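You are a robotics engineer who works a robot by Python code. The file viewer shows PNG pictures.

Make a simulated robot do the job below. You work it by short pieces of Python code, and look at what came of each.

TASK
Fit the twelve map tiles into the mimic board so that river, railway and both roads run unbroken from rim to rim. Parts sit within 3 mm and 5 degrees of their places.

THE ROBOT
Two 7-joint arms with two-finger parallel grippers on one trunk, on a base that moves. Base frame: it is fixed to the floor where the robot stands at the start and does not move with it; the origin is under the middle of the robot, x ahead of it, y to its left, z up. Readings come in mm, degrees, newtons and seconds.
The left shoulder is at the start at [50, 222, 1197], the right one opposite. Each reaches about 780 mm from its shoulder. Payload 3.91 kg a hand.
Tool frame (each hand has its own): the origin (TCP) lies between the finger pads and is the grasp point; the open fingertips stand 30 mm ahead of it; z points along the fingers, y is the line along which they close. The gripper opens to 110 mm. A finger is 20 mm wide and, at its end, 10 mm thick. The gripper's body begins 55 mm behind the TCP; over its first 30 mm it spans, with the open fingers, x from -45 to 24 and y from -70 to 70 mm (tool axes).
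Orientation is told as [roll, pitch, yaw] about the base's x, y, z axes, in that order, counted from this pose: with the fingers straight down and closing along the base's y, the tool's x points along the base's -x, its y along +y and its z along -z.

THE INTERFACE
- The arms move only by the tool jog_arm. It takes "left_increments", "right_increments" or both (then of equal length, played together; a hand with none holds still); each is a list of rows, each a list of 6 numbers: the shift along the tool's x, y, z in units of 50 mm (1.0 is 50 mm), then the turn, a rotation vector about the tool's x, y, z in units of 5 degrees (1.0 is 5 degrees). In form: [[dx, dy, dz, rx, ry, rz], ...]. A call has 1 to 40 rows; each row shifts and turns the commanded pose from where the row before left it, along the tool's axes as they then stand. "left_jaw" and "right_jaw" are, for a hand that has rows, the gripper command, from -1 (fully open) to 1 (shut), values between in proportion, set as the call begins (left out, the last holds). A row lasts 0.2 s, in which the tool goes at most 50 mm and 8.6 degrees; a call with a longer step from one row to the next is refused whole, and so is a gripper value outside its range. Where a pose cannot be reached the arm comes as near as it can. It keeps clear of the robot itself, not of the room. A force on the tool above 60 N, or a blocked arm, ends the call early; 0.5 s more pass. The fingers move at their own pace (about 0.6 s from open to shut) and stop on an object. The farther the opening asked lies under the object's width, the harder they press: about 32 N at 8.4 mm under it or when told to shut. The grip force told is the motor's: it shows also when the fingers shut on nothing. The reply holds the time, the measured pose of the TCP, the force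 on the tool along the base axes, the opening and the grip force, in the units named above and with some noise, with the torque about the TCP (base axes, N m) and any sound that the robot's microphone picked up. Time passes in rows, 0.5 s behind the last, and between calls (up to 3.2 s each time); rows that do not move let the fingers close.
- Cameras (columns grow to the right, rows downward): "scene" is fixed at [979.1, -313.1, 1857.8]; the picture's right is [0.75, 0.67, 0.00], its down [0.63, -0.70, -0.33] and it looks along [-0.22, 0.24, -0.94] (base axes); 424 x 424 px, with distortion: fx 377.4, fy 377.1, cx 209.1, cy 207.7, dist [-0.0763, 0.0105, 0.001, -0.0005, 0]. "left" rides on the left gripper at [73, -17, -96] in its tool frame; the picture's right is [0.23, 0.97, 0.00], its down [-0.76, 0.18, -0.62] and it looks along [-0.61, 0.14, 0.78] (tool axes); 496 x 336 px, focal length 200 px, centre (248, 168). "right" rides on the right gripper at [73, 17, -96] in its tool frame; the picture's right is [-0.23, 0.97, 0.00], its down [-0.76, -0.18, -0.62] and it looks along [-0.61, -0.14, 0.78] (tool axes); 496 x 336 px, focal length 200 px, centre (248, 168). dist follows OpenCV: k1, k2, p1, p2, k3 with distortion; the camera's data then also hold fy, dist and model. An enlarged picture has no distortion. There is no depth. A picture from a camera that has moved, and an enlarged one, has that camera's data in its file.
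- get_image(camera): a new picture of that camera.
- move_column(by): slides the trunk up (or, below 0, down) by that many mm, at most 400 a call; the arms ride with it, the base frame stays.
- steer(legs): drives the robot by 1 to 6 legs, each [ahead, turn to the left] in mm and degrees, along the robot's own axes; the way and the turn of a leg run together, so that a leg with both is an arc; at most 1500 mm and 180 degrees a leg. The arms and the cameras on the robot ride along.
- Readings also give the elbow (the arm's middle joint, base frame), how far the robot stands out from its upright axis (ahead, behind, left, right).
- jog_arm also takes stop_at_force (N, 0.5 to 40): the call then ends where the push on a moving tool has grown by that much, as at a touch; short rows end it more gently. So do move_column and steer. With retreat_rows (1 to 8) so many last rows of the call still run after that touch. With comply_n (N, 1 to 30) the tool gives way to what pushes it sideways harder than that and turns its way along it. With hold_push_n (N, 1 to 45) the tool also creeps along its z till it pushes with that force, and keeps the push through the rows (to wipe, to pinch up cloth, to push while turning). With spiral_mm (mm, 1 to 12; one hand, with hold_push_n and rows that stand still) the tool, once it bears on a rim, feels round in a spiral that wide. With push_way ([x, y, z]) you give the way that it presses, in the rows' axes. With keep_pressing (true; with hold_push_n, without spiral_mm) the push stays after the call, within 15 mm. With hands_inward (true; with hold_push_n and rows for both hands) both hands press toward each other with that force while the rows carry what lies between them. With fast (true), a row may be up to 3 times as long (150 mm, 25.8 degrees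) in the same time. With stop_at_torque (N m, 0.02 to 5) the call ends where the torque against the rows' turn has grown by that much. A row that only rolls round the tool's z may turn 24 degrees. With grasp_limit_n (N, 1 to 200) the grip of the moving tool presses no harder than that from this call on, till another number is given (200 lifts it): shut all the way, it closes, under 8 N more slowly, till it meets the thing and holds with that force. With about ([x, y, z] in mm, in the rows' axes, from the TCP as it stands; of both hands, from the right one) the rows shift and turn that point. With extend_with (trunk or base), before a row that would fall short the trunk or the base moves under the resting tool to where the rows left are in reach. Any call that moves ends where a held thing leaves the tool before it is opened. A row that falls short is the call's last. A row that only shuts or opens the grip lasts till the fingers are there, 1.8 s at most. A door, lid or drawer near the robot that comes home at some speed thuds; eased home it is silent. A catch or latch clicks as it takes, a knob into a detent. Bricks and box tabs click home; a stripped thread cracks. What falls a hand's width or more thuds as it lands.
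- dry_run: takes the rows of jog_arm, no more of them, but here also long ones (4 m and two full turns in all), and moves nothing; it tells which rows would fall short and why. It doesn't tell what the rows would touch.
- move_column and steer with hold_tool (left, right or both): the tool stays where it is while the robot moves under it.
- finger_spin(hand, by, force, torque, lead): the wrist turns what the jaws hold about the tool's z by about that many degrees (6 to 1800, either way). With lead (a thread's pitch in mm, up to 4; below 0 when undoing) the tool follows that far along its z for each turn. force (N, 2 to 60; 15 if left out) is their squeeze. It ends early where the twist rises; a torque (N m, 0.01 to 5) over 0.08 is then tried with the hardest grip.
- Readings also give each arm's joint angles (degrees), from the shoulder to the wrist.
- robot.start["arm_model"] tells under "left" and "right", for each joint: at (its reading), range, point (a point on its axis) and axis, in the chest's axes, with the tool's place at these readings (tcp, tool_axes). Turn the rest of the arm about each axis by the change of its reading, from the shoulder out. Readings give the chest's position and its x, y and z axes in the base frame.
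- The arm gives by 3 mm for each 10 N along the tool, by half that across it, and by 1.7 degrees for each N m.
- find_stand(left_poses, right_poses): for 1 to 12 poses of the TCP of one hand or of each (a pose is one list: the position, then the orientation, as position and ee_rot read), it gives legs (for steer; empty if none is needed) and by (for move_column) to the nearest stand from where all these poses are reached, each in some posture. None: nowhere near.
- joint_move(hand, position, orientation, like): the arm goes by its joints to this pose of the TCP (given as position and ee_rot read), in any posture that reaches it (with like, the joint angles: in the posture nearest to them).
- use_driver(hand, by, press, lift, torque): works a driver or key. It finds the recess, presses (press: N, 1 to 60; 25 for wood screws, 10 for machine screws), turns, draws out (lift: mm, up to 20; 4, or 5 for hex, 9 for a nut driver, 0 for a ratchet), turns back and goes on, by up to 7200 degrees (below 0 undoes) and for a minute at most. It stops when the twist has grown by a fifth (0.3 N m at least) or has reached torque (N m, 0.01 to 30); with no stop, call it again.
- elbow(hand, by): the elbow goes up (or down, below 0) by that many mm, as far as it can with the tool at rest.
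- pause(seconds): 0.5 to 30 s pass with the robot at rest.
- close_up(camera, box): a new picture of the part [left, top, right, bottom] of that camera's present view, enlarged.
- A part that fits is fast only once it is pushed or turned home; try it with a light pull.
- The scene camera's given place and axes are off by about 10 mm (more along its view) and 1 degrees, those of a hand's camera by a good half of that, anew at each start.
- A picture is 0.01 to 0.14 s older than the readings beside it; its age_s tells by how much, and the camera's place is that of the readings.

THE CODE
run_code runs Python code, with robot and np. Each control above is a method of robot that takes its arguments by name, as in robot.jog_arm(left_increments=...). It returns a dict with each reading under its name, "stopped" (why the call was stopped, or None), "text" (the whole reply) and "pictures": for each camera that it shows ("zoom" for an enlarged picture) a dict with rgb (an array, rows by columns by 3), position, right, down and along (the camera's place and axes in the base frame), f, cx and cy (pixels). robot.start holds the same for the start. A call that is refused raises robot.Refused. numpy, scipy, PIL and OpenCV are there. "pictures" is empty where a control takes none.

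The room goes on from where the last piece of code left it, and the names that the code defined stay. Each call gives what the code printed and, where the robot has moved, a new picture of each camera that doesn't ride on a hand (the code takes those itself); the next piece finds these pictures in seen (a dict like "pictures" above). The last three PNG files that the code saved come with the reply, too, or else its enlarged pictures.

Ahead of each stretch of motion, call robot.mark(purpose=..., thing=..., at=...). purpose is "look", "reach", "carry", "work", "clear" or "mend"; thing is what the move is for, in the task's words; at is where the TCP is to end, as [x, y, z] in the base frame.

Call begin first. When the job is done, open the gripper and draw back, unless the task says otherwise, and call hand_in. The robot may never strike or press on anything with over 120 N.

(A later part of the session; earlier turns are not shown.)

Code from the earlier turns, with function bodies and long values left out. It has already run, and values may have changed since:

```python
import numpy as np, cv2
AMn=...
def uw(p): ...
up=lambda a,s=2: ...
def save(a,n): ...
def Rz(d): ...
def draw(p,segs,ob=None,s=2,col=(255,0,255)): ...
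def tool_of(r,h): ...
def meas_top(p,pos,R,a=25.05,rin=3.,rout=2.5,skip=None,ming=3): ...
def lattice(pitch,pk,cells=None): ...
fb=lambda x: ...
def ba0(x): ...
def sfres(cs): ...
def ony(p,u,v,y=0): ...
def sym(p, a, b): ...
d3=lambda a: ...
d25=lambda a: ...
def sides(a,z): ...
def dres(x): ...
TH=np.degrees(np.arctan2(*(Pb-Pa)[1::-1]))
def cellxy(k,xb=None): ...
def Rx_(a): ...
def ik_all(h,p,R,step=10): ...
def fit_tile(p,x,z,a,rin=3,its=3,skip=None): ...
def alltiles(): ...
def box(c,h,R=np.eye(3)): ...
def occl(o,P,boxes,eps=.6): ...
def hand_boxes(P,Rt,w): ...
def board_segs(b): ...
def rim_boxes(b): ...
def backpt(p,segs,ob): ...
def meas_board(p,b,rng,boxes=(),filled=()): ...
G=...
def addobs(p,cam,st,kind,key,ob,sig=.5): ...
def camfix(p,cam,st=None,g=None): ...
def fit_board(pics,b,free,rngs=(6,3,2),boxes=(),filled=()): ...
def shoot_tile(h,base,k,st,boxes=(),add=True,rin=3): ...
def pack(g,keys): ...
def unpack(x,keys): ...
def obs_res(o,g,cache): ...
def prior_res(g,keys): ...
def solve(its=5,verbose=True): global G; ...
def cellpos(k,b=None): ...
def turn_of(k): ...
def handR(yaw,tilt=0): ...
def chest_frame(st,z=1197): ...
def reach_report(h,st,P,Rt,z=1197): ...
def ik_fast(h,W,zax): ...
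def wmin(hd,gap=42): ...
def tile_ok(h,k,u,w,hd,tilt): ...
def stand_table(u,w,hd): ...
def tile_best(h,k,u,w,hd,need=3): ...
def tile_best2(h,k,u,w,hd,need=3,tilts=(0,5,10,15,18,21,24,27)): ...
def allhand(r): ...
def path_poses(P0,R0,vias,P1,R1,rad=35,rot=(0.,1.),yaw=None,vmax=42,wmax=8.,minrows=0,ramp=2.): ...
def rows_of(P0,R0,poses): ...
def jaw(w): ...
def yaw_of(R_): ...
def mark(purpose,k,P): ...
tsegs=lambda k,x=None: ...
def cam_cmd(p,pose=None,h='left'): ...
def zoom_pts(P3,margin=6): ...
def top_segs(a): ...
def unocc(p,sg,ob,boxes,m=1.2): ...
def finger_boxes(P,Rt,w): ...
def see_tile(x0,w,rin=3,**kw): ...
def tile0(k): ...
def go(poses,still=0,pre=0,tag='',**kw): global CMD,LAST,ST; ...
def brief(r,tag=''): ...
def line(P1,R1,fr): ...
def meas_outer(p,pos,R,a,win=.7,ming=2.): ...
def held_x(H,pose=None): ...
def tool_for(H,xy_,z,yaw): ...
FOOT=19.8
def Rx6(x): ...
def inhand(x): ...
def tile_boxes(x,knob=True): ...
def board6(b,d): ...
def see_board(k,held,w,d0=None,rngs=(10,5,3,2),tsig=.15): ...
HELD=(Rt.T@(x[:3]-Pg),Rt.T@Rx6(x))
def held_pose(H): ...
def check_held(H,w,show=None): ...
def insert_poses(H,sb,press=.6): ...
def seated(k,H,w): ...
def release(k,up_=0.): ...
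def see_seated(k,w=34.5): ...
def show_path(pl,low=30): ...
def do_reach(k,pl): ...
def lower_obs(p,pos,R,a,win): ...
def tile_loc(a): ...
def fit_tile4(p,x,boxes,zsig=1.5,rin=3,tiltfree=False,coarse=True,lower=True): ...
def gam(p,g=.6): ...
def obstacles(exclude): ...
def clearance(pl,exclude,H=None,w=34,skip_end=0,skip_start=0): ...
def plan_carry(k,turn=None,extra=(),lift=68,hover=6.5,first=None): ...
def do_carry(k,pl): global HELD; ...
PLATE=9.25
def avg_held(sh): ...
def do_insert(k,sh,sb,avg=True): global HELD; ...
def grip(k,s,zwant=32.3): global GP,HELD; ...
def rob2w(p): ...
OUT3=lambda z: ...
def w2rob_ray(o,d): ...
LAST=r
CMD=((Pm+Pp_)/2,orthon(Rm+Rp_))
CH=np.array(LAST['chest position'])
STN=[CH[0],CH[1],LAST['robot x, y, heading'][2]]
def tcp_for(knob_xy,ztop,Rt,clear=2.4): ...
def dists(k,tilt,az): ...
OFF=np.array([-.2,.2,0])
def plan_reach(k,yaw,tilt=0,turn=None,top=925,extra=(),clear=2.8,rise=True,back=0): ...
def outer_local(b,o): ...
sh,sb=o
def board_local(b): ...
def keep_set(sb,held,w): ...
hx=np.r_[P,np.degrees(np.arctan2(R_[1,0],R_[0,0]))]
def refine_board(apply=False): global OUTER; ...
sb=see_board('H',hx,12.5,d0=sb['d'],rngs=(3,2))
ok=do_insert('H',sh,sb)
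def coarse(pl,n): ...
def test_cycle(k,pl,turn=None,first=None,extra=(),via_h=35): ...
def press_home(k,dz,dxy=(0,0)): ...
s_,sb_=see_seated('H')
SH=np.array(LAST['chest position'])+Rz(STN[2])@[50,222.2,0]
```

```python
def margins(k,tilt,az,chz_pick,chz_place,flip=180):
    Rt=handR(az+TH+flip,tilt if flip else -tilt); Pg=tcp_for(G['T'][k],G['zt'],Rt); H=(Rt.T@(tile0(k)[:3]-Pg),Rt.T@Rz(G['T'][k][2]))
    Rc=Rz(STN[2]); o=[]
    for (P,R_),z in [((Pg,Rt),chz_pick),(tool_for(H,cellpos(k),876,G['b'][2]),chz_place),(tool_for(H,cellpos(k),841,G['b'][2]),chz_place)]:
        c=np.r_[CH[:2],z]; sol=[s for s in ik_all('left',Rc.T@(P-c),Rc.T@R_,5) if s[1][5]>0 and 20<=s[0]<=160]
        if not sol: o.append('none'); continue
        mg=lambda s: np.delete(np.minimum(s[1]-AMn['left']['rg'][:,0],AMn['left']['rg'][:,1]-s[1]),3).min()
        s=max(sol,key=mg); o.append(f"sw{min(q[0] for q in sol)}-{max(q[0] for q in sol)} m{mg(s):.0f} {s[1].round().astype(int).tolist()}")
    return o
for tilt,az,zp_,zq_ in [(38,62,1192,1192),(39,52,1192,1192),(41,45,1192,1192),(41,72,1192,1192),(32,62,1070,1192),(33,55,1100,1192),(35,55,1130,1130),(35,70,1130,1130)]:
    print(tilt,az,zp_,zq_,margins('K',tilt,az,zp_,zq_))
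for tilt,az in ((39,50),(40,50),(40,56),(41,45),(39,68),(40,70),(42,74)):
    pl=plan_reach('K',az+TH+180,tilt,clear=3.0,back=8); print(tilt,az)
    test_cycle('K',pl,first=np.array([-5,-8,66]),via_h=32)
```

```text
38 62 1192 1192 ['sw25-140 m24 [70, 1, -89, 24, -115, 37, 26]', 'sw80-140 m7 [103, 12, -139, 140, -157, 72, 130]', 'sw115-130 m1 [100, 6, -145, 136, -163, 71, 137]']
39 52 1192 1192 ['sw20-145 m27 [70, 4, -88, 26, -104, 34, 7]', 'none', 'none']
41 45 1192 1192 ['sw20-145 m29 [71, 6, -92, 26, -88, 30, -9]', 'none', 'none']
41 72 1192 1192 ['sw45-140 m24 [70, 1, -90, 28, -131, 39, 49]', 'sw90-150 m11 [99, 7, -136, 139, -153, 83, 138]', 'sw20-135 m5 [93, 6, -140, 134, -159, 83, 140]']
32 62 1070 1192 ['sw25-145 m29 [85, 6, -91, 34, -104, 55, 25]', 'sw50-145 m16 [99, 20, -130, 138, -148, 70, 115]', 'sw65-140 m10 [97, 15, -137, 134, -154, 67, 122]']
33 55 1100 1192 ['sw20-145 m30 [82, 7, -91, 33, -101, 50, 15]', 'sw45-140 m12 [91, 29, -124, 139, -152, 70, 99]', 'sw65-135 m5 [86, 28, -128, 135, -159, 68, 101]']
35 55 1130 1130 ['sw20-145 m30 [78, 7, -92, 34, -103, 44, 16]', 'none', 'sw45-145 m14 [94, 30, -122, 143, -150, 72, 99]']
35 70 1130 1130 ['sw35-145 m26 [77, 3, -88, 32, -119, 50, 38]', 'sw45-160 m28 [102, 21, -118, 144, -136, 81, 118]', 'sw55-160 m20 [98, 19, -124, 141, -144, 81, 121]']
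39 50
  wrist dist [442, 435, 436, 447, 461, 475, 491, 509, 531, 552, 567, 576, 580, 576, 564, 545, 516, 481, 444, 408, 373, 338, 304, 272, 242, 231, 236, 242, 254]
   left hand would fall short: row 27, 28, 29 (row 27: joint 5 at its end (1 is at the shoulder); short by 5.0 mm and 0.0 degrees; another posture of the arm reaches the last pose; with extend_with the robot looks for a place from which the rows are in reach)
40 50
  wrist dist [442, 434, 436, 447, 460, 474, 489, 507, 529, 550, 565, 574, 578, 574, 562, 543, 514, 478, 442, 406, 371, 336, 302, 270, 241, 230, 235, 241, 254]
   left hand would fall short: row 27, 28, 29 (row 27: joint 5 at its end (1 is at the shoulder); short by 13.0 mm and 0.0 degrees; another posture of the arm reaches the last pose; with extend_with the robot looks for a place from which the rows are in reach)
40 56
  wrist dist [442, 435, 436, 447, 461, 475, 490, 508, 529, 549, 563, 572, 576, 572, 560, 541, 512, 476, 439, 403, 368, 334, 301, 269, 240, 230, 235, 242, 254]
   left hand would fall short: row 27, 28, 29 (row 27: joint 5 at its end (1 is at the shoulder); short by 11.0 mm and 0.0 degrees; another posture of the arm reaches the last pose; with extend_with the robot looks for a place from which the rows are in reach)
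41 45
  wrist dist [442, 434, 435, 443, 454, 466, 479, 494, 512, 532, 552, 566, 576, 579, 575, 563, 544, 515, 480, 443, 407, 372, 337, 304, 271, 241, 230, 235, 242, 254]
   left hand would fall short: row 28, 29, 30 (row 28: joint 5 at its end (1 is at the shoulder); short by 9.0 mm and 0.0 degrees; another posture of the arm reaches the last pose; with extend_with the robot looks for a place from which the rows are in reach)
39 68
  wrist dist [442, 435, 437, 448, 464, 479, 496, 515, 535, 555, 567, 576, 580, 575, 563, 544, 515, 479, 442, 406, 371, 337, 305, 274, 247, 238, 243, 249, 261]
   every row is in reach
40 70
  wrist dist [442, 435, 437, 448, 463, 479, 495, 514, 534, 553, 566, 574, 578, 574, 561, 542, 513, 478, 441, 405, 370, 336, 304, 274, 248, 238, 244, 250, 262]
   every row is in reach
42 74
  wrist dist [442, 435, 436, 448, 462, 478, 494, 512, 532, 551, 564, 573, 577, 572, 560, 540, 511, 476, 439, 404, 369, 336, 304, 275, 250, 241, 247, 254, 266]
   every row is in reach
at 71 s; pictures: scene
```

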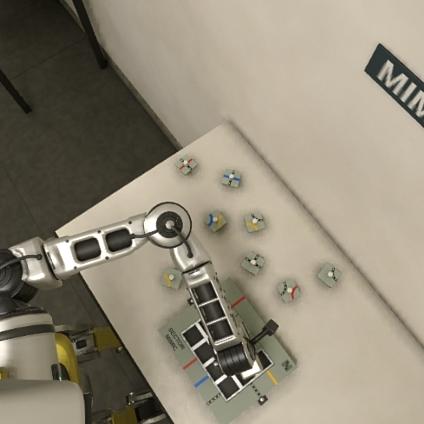

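```python
for tilt,az in [(42,74),(43,76),(43,78),(44,79),(45,81)]:
    print(tilt,az,margins('K',tilt,az,1192,1192))
for tilt,az in [(43,77)]:
    pl=plan_reach('K',az+TH+180,tilt,clear=3.2,back=10); print(clearance(pl,'K'))
    test_cycle('K',pl,first=np.array([-4,-10,66]),via_h=32)
print([ (int(uw(P)[0]),int(uw(P)[1]),int((P+30*R_[:,2])[2]-10*abs(R_[2,0]))) for P,R_ in pl])
```

```text
42 74 ['sw50-140 m24 [69, 1, -90, 28, -134, 40, 53]', 'sw20-150 m11 [98, 6, -136, 139, -153, 86, 141]', 'sw20-135 m6 [93, 4, -140, 134, -158, 85, 142]']
43 76 ['sw50-140 m23 [69, 0, -90, 29, -138, 41, 58]', 'sw20-155 m11 [98, 4, -136, 138, -151, 88, 143]', 'sw20-135 m7 [93, 2, -140, 133, -156, 87, 145]']
43 78 ['sw55-140 m22 [69, -1, -90, 27, -138, 42, 60]', 'sw20-150 m13 [95, 6, -133, 138, -151, 91, 141]', 'sw20-135 m8 [90, 4, -137, 133, -156, 90, 143]']
44 79 ['sw55-140 m22 [69, -1, -91, 27, -141, 42, 63]', 'sw20-150 m13 [94, 5, -133, 137, -151, 93, 143]', 'sw20-135 m8 [89, 3, -138, 132, -156, 92, 144]']
45 81 ['sw60-140 m21 [69, -2, -91, 27, -143, 43, 66]', 'sw20-150 m14 [94, 3, -133, 137, -150, 95, 145]', 'sw20-135 m10 [6, 22, -66, 132, 154, 93, 60]']
[4, 9, 25, 34, 47, 50, 50, 49, 59, 78, 66, 45, 38]
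  wrist dist [442, 435, 436, 448, 462, 477, 494, 512, 532, 551, 564, 573, 578, 573, 560, 540, 511, 476, 440, 404, 370, 337, 306, 277, 252, 245, 251, 257, 269]
   every row is in reach
[(570, 257, 854), (570, 258, 877), (569, 272, 889), (567, 302, 891), (565, 340, 889), (563, 377, 887), (561, 414, 886), (559, 451, 885), (556, 487, 883), (555, 516, 876), (555, 531, 859), (555, 534, 834), (555, 535, 825)]
at 71 s; pictures: scene
```

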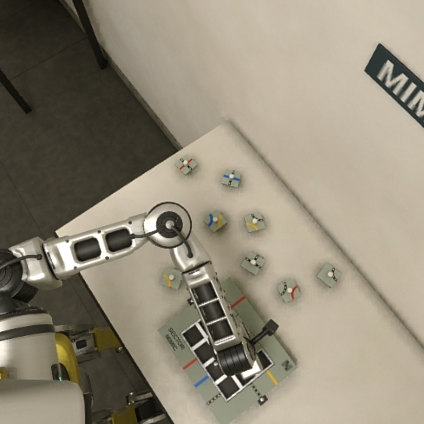

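```python
k='K'; Rt=handR(77+TH+180,43); Pg=tcp_for(G['T'][k][:2]+OFF[:2],G['zt'],Rt,4.5); hd_=np.r_[Rt[:2,2],0]
pl=path_poses(*CMD,[np.r_[CMD[0][:2],925],Pg+[0,0,56]-hd_*10],Pg,Rt,rad=[22,30],rot=(18,-22),vmax=36,ramp=3)
print(clearance(pl,'K'))
sK=do_reach('K',pl)
if sK:
    Lb=robot.get_image(camera='left')['pictures']['left']
    save(np.vstack([up(Lb['rgb']),draw(gam(sK['p']),sK['sg'],sK['ob'])]),'a.png')
```

```text
[3, 8, 17, 29, 38, 47, 51, 50, 49, 55, 73, 73, 56, 43, 39]
reach t=74.0 pos=[1091.6   23.   857.3] err=[0.1 0.5 2.1] rot=[ 0.   0.1 -0.2] F=[0.2, 0.1, -0.4] M=[0.0, 0.0, -0.02] w=34.4 g=0.0 q=[74, -2, -111, 25, -120, 37, 61] chest=1195.1 stop=None {'stops so far': 1}
  tile [ 1.    0.07 -0.04  0.19] 29 0.16 tool [-11.2    1.14  35.09]
at 74 s; pictures: scene, a.png
```

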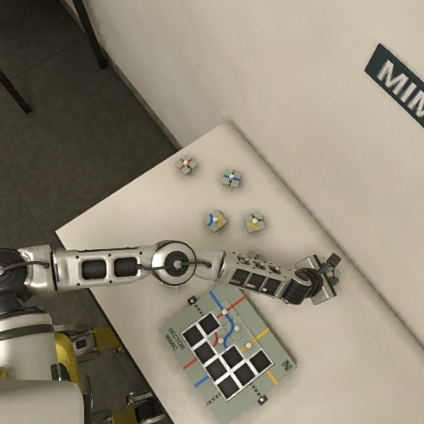

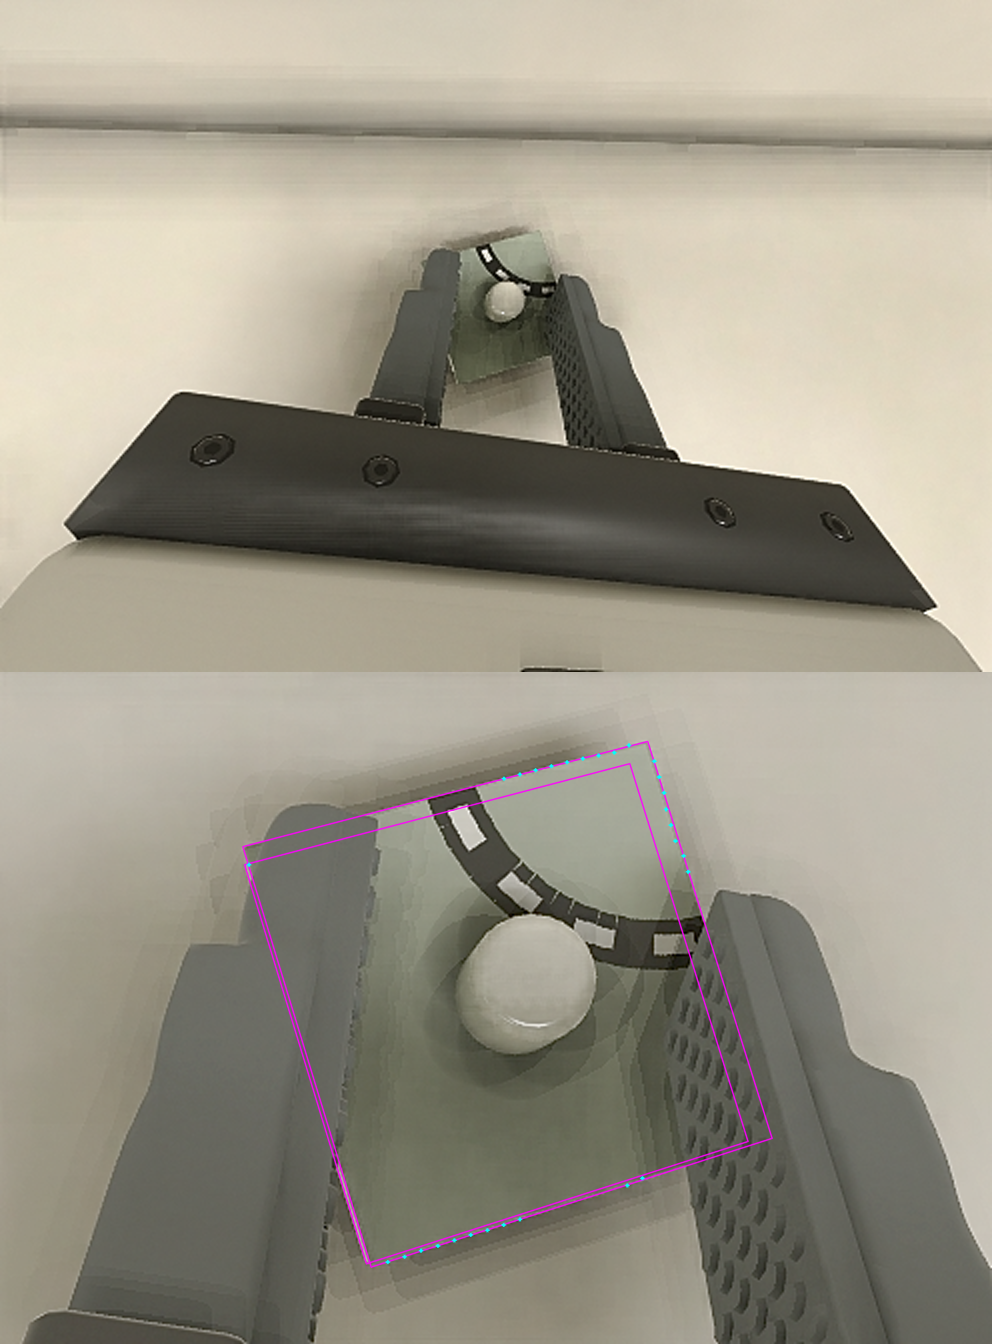

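```python
for i in range(2):
    s=see_tile(sK['x']+[0,0,-1.5*i,0,0,0],34.5,rin=1.5,zsig=6); low=(CMD[0]+30*CMD[1][:,2])[2]-10*abs(CMD[1][2,0])-s['x'][2]
    print(s['x'].round(2),s['n'],round(s['e'],2),'tip clearance',round(low,2))
hd_=np.r_[CMD[1][:2,2],0]; hd_/=np.linalg.norm(hd_); e=CMD[1].T@(s['x'][:3]-CMD[0])
d=CMD[1][:,1]*e[1]+hd_*1.2+[0,0,-(low-2.0)]; print(d)
if 3.5<low<7.5:
    mark('reach','K',CMD[0]+d)
    r=go([(CMD[0]+d,CMD[1])],stop_at_force=5,tag='settle')
    s=see_tile(s['x'],34.5,rin=1.5,zsig=6); low=(CMD[0]+30*CMD[1][:,2])[2]-10*abs(CMD[1][2,0])-s['x'][2]
    print(s['x'].round(2),s['n'],round(s['e'],2),'tip clearance',round(low,2),(CMD[1].T@(s['x'][:3]-CMD[0])).round(2))
    if .8<low<3.4 and r['stopped'] is None:
        r=go([],still=1,left_jaw=1,grasp_limit_n=22,tag='grip')
        s2=see_tile(s['x'],r['left_gripper_width'],rin=1.5,tiltfree=True,zsig=.5); HELD=inhand(s2['x']); GP=CMD
        print('  held',s2['x'].round(2),s2['n'],round(s2['e'],2),'tool',HELD[0].round(2))
        save(draw(gam(s2['p']),s2['sg'],s2['ob']),'a.png')
```

```text
[1099.25   36.24  821.98    1.53    0.     -0.  ] 29 0.11 tip clearance 4.49
[1098.95   36.16  822.48    1.1     0.      0.  ] 30 0.11 tip clearance 3.99
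[ 1.30173061  0.71156134 -1.98581789]
settle t=74.5 pos=[1093.2   23.9  853.1] err=[ 0.4  0.7 -0.1] rot=[-0.1  0.2 -0.3] F=[-0.2, -0.7, -0.6] M=[0.01, 0.03, -0.03] w=34.4 g=0.0 q=[73, -4, -110, 23, -119, 36, 60] chest=1195.2 stop=None {'stops so far': 1}
[1099.64   36.7   822.6     1.44    0.      0.  ] 29 0.11 tip clearance 1.88 [-9.86  0.39 32.71]
grip t=75.9 pos=[1093.5   23.8  853.4] err=[0.7 0.6 0.2] rot=[-0.1  0.1 -0.1] F=[0.2, -0.2, 0.4] M=[-0.02, -0.02, 0.0] w=12.5 g=17.3 q=[73, -4, -110, 23, -119, 36, 60] chest=1195.2 stop=None {'left_mean force': [0.13, 0.02, 0.27], 'right_mean force': [0.03, 0.02, -0.18], 'stops so far': 1}
  held [1098.79   36.69  823.18    1.36    0.4    -0.56] 34 0.07 tool [-9.73 -0.37 32.03]
at 76 s; pictures: scene, a.png
```

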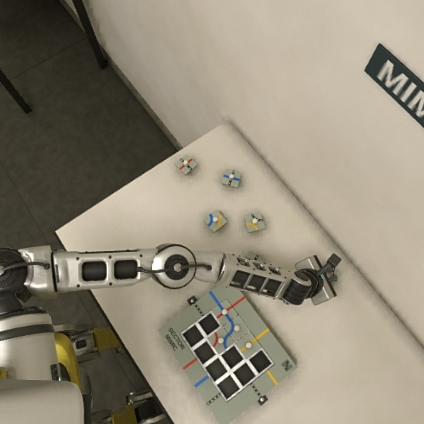

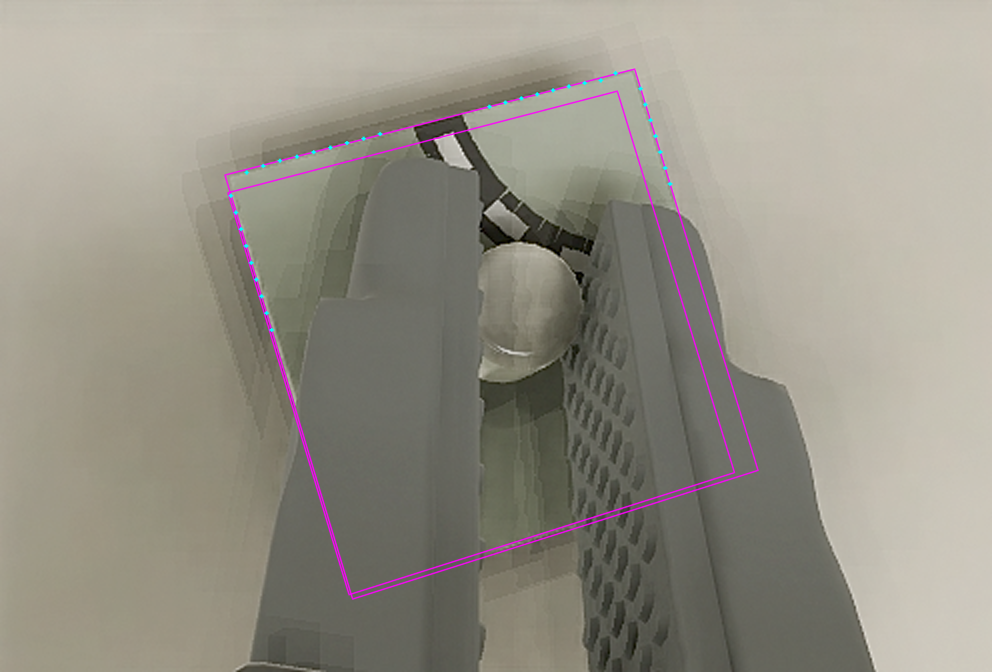

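```python
HELD=(np.array([-9.8,-.15,32.4]),CMD[1].T@Rz(1.4))
b=G['b']; Ph,R2=tool_for(HELD,cellpos('K')+OFF[:2],b[3]+FOOT+7,b[2])
pl=path_poses(*CMD,[CMD[0]+[-4,-10,68],Ph+[0,0,33]],Ph,R2,rot=(8,-24),rad=[35,20],vmax=36,ramp=3)
o=do_carry('K',pl)
if o:
    sh,sb=o; print(CMD[1].T@(sh['x'][:3]-CMD[0]))
    save(np.vstack([np.hstack([draw(gam(sb['ps'][i]),sb['sg'],sb['obs'][i],s=1.5) for i in ii]) for ii in ((1,2),(3,4))]),'b.png')
```

```text
clear [39, 45, 59, 60, 48, 35, 35, 35, 33, 29, 18, 15, 15, 18, 22, 16, 6, 5]
carry t=80.0 pos=[ 920.4 -337.9  889.3] err=[ 0.9 -1.8 -0.9] rot=[-0.3  0.1 -0. ] F=[-0.8, 0.3, -0.6] M=[0.01, -0.04, 0.01] w=12.5 g=16.7 q=[78, 17, -125, 135, -163, 96, 124] chest=1197.1 stop=None {'stops so far': 1}
  held now - before [-0.28  0.09  0.15 -0.21] tilt [-0.07 -0.62] 34 0.09
  board [ 0.11  2.4  -0.13  0.15  0.08  0.03] 322 0.17 cell - tile [  0.4    1.99 -26.92] yaw 0.15
[-9.77762942 -0.42895212 32.21882405]
at 80 s; pictures: scene, a.png, b.png
```

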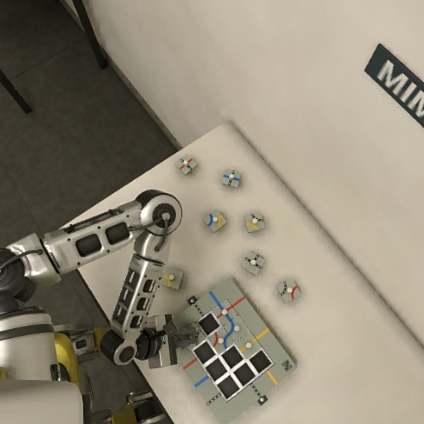

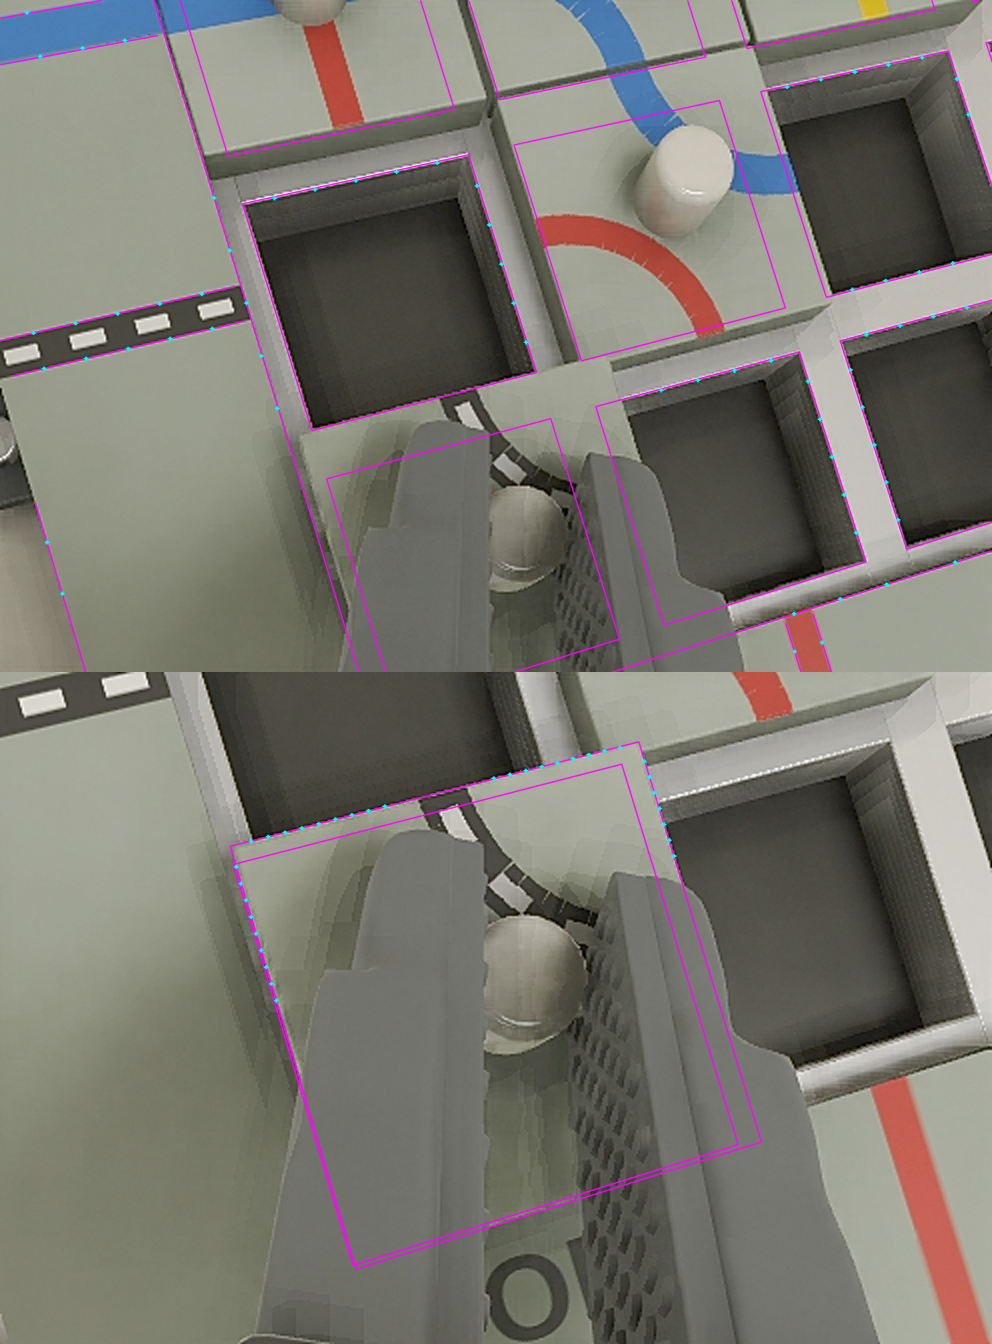

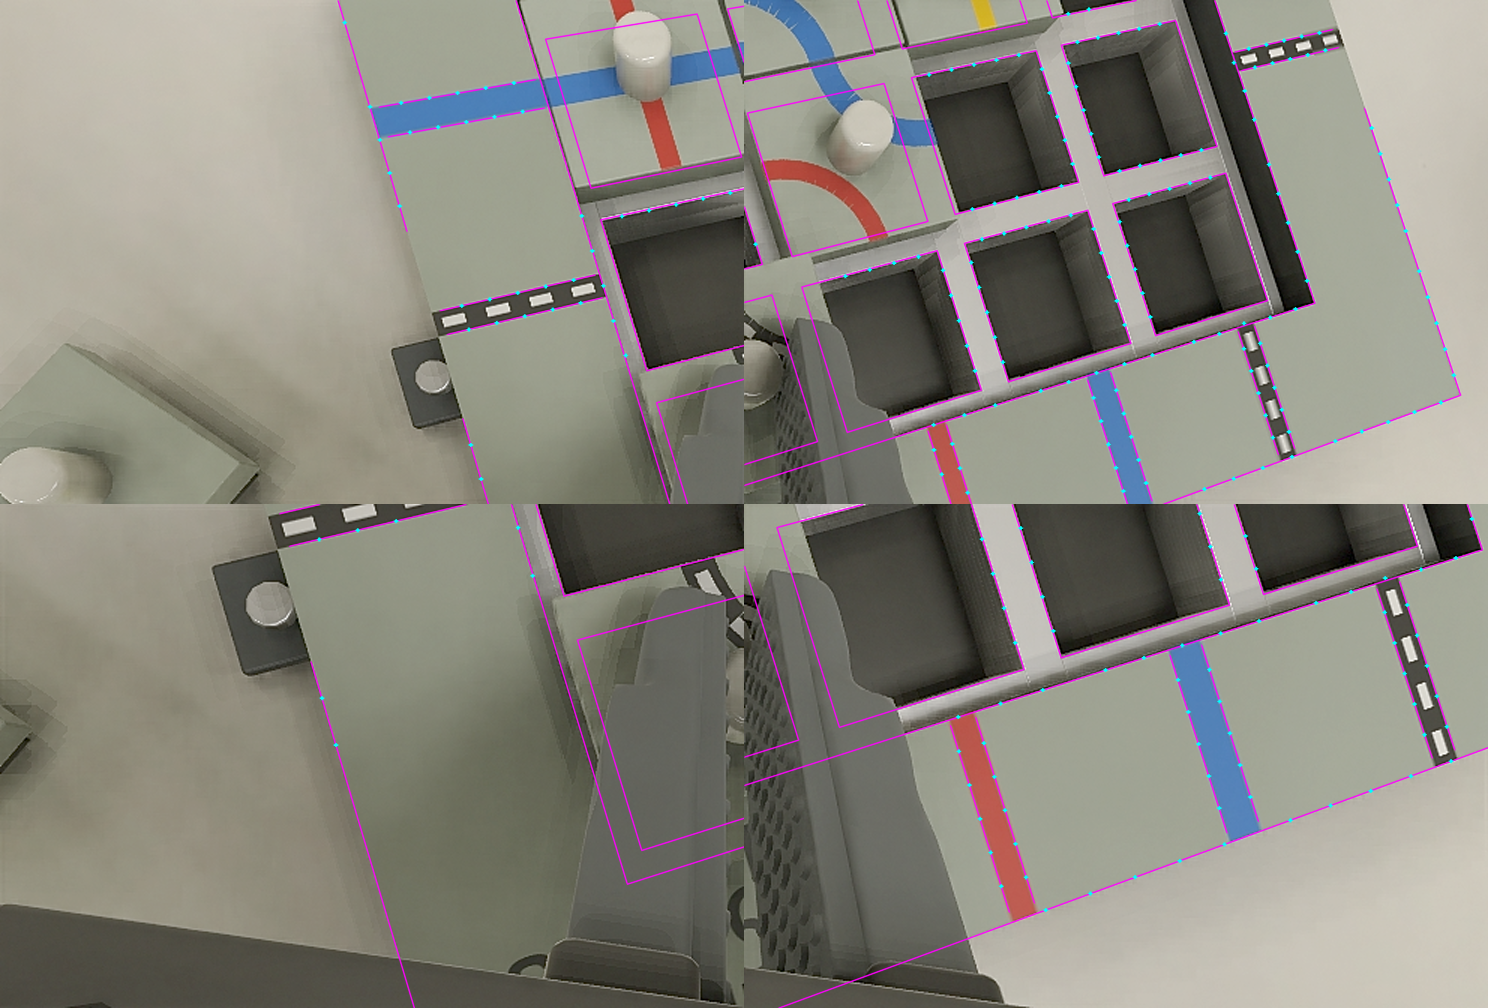

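```python
HELD=avg_held(sh); print(HELD[0])
def held_x4():
    P,R_=held_pose(HELD); return np.r_[P,np.degrees(np.arctan2(R_[1,0],R_[0,0]))]
sb=see_board('K',held_x4(),12.5,d0=sb['d'],rngs=(6,3,2)); print(sb['d'].round(2),(sb['cell']-held_x4()[:3]).round(2))
pl=insert_poses(HELD,sb,press=1.4); print(robot.dry_run(left_increments=rows_of(*CMD,pl))['text'],[round(p[2],1) for p,_ in pl])
mark('carry','K',pl[-1][0]+[0,0,1.4])
r=go(pl[:2],still=1,stop_at_force=6,tag='lower')
sb,rel,o_=seated('K',HELD,12.5)
```

```text
[-9.78881471 -0.28947606 32.30941202]
[ 0.11  2.4  -0.12  0.15  0.08  0.03] [  0.54   1.94 -26.99]
every row is in reach [np.float64(888.4), np.float64(886.2), np.float64(884.2), np.float64(882.2), np.float64(880.2), np.float64(877.2), np.float64(874.2), np.float64(872.2), np.float64(871.1)]
lower t=80.9 pos=[ 920.1 -336.3  885.8] err=[-0.2 -2.1 -0.4] rot=[ 0.1  0.  -0.3] F=[-0.2, 1.1, -0.5] M=[-0.04, 0.02, -0.02] w=12.5 g=17.4 q=[78, 17, -125, 134, -163, 96, 123] chest=1197.1 stop=None {'stops so far': 1}
  tile in cell (u,w,top above lattice) [-0.26  0.55 23.35] yaw -0.26 slip [(0, 7, -0.06), (1, 18, 0.01), (2, 9, 0.09)] board [ 0.1   2.19 -0.6   0.41 -0.23 -0.01] 322 0.18
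at 81 s; pictures: scene, 383_zoom.png, 384_zoom.png, 385_zoom.png
```

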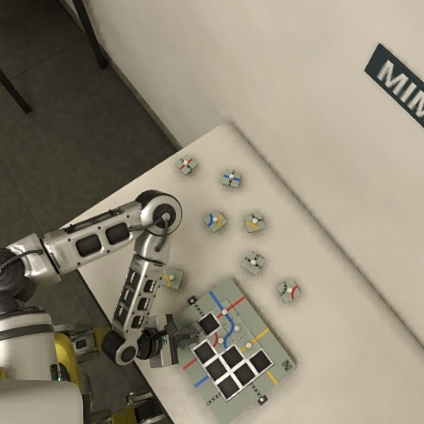

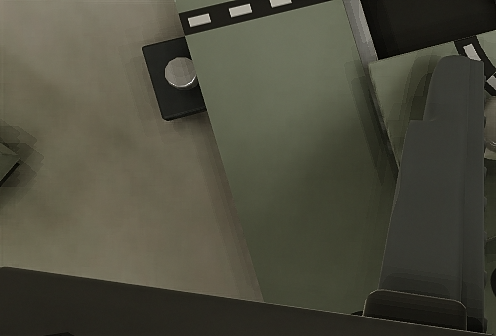

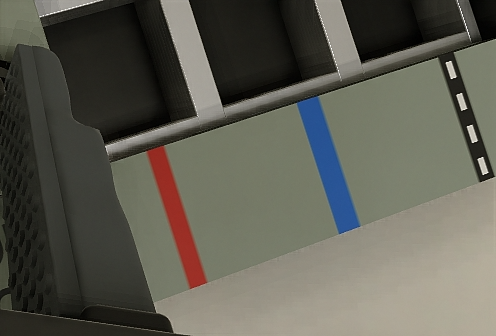

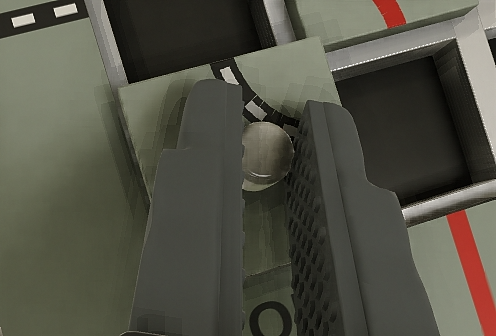

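```python
def do_insert(k,sh,sb,avg=True,press=2.2):
    global HELD
    if avg and sh['e']<.25 and sh['n']>35: HELD=avg_held(sh)
    pl=insert_poses(HELD,sb,press=press); mark('carry',k,pl[-1][0]+[0,0,press])
    r=go(pl,stop_at_force=10,tag='insert')
    sb2,rel,o=seated(k,HELD,r['left_gripper_width'])
    ok=r['stopped'] is None and rel[2]<10.3 and abs(rel[:2]).max()<1.1
    if not ok:
        print(r['text']); save(np.vstack([draw(gam(sb2['ps'][0]),sb2['sg'],sb2['obs'][0]),up(gam(sb2['ps'][0])['rgb'])]),'a.png'); return False
    release(k,up_=float(np.clip(rel[2]-PLATE+press,1,3.2)))
    s_,sb_=see_seated(k); save(up(gam(sb_['ps'][0])['rgb']),'b.png')
    return True
ok=do_insert('K',sh,sb,avg=False,press=1.6)
```

```text
insert t=83.0 pos=[ 921.6 -336.   873.5] err=[ 1.1 -1.2  3. ] rot=[ 0.2 -0.3 -0.2] F=[-0.7, -1.1, 8.4] M=[-0.03, -0.04, -0.04] w=12.5 g=17.2 q=[78, 15, -129, 132, -164, 95, 127] chest=1197.8 stop=None {'stops so far': 1}
  tile in cell (u,w,top above lattice) [-0.21  0.2  10.51] yaw 0.2 slip [(0, 7, 0.07), (1, 18, -0.3), (2, 9, 0.6)] board [ 0.38  1.65 -3.99  0.21 -0.36  0.31] 275 0.21
time_s: 83.0
left_position: [921.6, -336.0, 873.5]
left_ee_rot: [-0.2, 43.2, -128.8]
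left_ft_force: [-0.7, -1.1, 8.4]
left_ft_torque: [-0.03, -0.04, -0.04]
left_gripper_width: 12.5
left_grasp_force: 17.2
left_joint angles: [78.0, 14.8, -128.6, 131.8, -164.2, 94.7, 126.9]
left_elbow: [736.4, -192.6, 1126.1]
right_position: [1276.8, -535.3, 1021.7]
right_ee_rot: [0.0, 0.0, 58.1]
right_ft_force: [0.5, 0.2, -0.7]
right_ft_torque: [-0.02, 0.02, 0.01]
right_gripper_width: 109.9
right_grasp_force: 0.1
right_joint angles: [59.4, 85.4, -55.2, 124.1, -89.6, 94.8, -142.1]
right_elbow: [1289.2, -819.8, 1185.7]
left joints allow a turn about the tool's z of: [330.0, -40.0]
trunk travel left (down, up): [-438.0, 44.0]
robot x, y, heading: [800.4, -628.6, 58.1]
stands out: [404.0, 293.0, 354.0, 582.0]
chest position: [801.1, -625.9, 1197.8]
chest axes: [[0.5286, 0.8489, 0.0006], [-0.8489, 0.5286, 0.0002], [-0.0002, -0.0006, 1.0]]
stops so far: 1
at 83 s; pictures: scene, a.png
```

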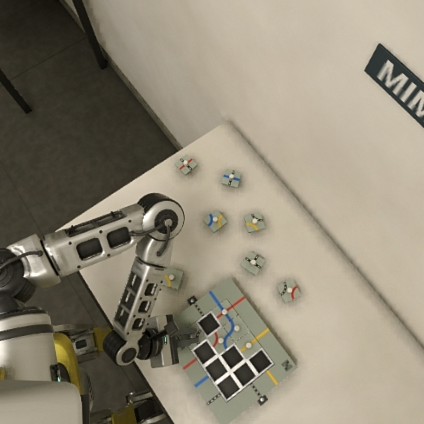

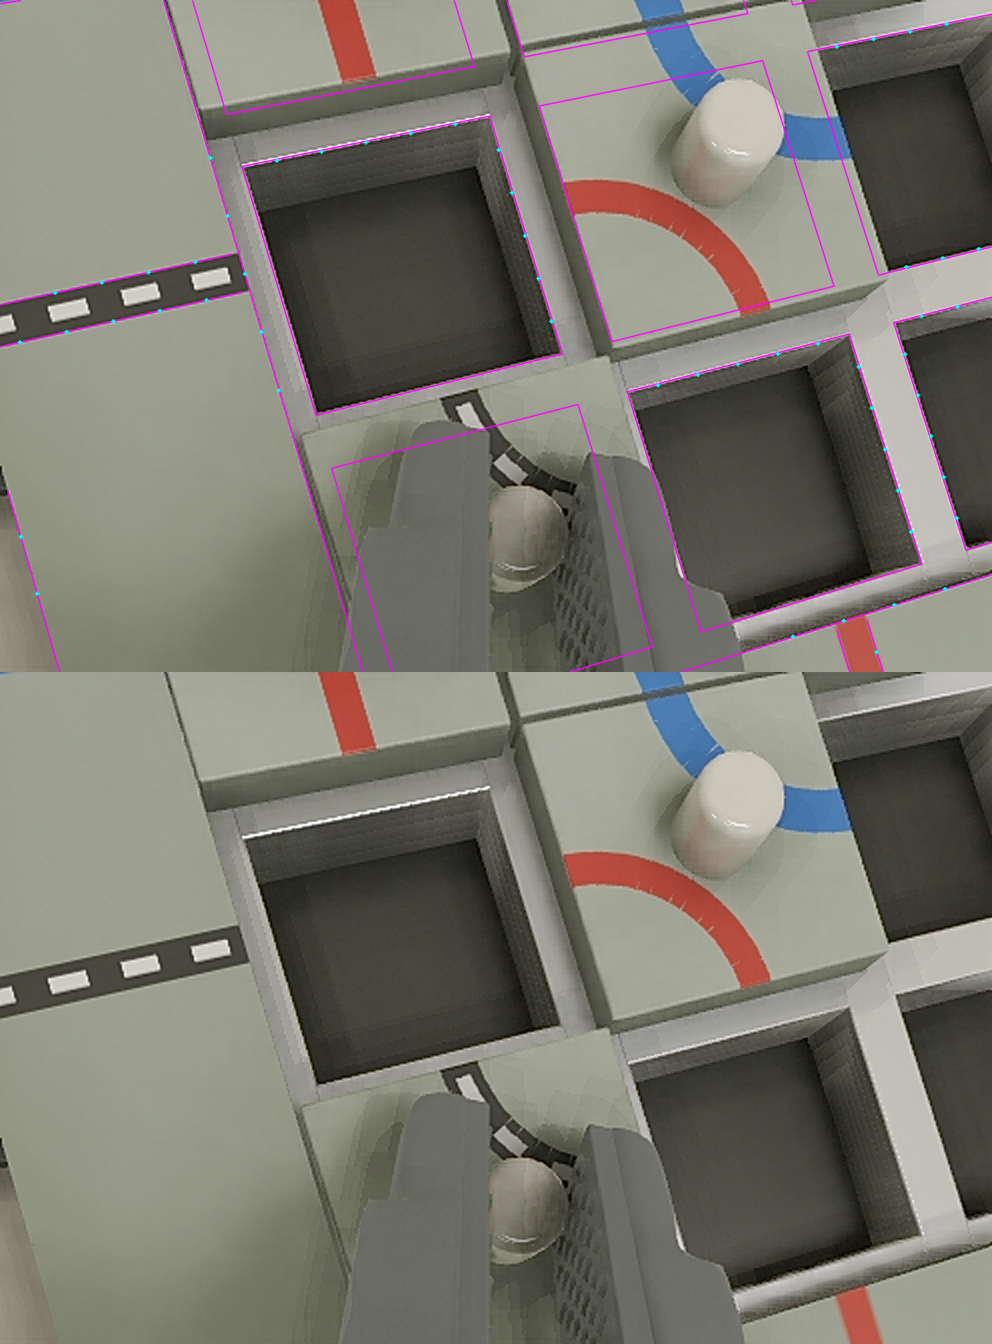

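```python
release('K',up_=3.0); s_,sb_=see_seated('K'); save(up(gam(sb_['ps'][0])['rgb']),'b.png')
pl=plan_reach('J',74+TH+180,8,clear=3.0,top=915); print(clearance(pl,'J')); test_cycle('J',pl)
if min(clearance(pl,'J')[1:])>6:
    sJ=do_reach('J',pl)
    if sJ: save(draw(gam(sJ['p']),sJ['sg'],sJ['ob']),'a.png')
```

```text
open t=83.5 pos=[ 920.1 -336.2  872.3] err=[-0.4 -1.4 -1.2] rot=[-0.1 -0.  -0.1] F=[0.5, 0.2, -0.6] M=[0.01, 0.01, -0.01] w=34.1 g=0.0 q=[78, 15, -128, 132, -164, 94, 127] chest=1196.3 stop=None {'stops so far': 1}
  seated K [0.2  0.28 9.54] yaw -0.07 29 0.13 | board [ 0.94  0.44 -0.3   0.19 -0.08  0.02] 268 0.21
[4, 8, 21, 27, 24, 21, 23, 33, 36, 58, 74, 69, 68]
  wrist dist [264, 253, 258, 281, 314, 351, 392, 436, 481, 519, 544, 554, 556, 554, 547, 532, 504, 468, 431, 396, 362, 346, 347, 350, 357]
   every row is in reach
reach t=86.6 pos=[1040.9  -71.5  856.8] err=[ 0.5 -0.2  0.7] rot=[ 0.3  0.1 -0.1] F=[-0.4, -0.2, 0.1] M=[-0.04, -0.01, 0.0] w=34.1 g=0.2 q=[79, 7, -105, 44, -91, 65, 43] chest=1196.5 stop=None {'stops so far': 1}
  tile [ 1.24  0.09  0.03 -0.09] 39 0.04 tool [-1.94  1.32 34.13]
at 87 s; pictures: scene, b.png, a.png
```

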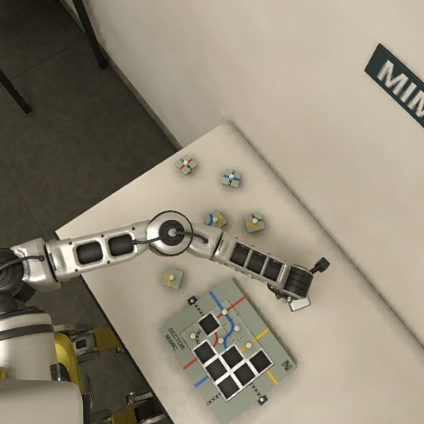

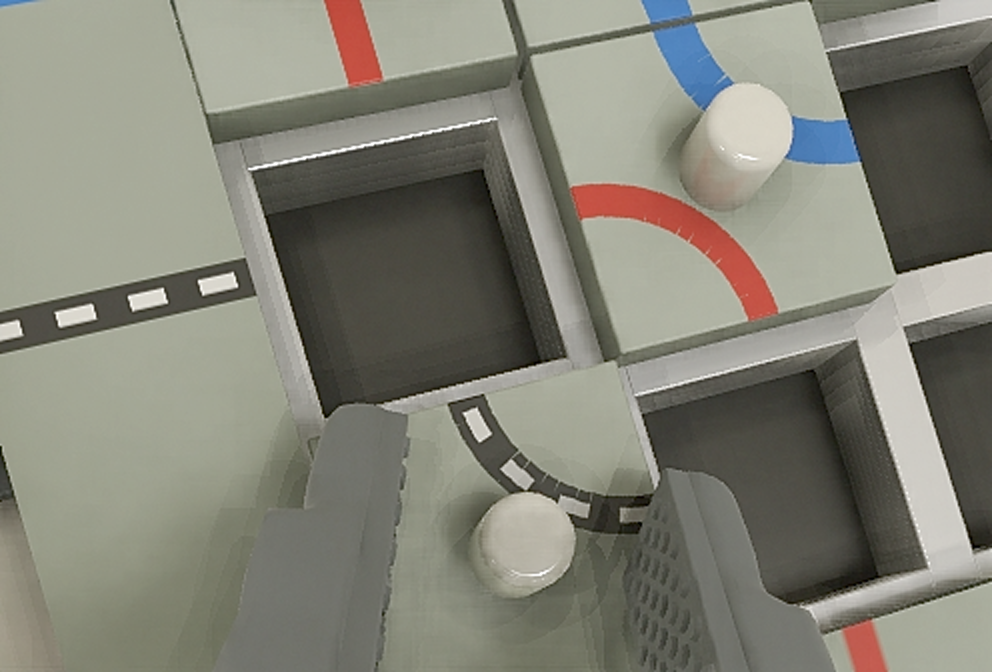

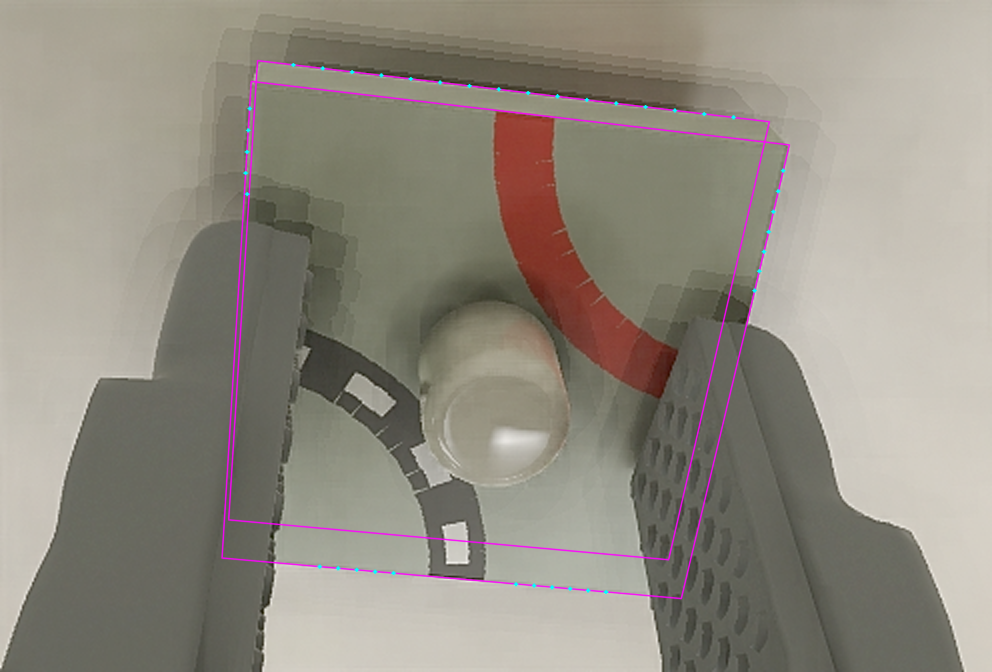

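```python
OFF=np.array([.4,.3,0])
s2=grip('J',sJ)
if s2['ok']: o=do_carry('J',plan_carry('J',lift=72,first=CMD[0]+[0,-3,72],hover=6))
```

```text
before grip [-1.94  1.31 34.1 ] tip clearance 2.94
grip t=87.5 pos=[1042.2  -71.4  855.5] err=[ 0.7  0.6 -0.6] rot=[ 0.3  0.1 -0.2] F=[-0.5, -0.2, 0.4] M=[-0.05, 0.0, 0.04] w=12.1 g=17.3 q=[79, 6, -105, 43, -91, 65, 43] chest=1196.5 stop=None {'stops so far': 1}
  held [1043.36  -68.2   822.6   -22.23   -0.27   -0.9 ] 36 0.04 tool [-0.52 -0.17 33.72]
  clear [63, 64, 72, 54, 33, 31, 17, 17, 15, 8, 5]
carry t=90.1 pos=[ 939.5 -281.   891.7] err=[ 0.1 -1.5 -0.6] rot=[-0.  -0.   0.1] F=[0.5, -0.9, 0.0] M=[0.02, 0.0, 0.01] w=12.1 g=17.1 q=[90, 23, -114, 113, -108, 71, 108] chest=1198.3 stop=None {'stops so far': 1}
  held now - before [ 0.02  0.1   0.41 -0.14] tilt [0.03 0.62] 52 0.07
  board [0.49 0.73 0.58 0.03 0.05 0.17] 202 0.21 cell - tile [  0.08   0.38 -25.  ] yaw 0.03
at 90 s; pictures: scene, c.png, a.png
```

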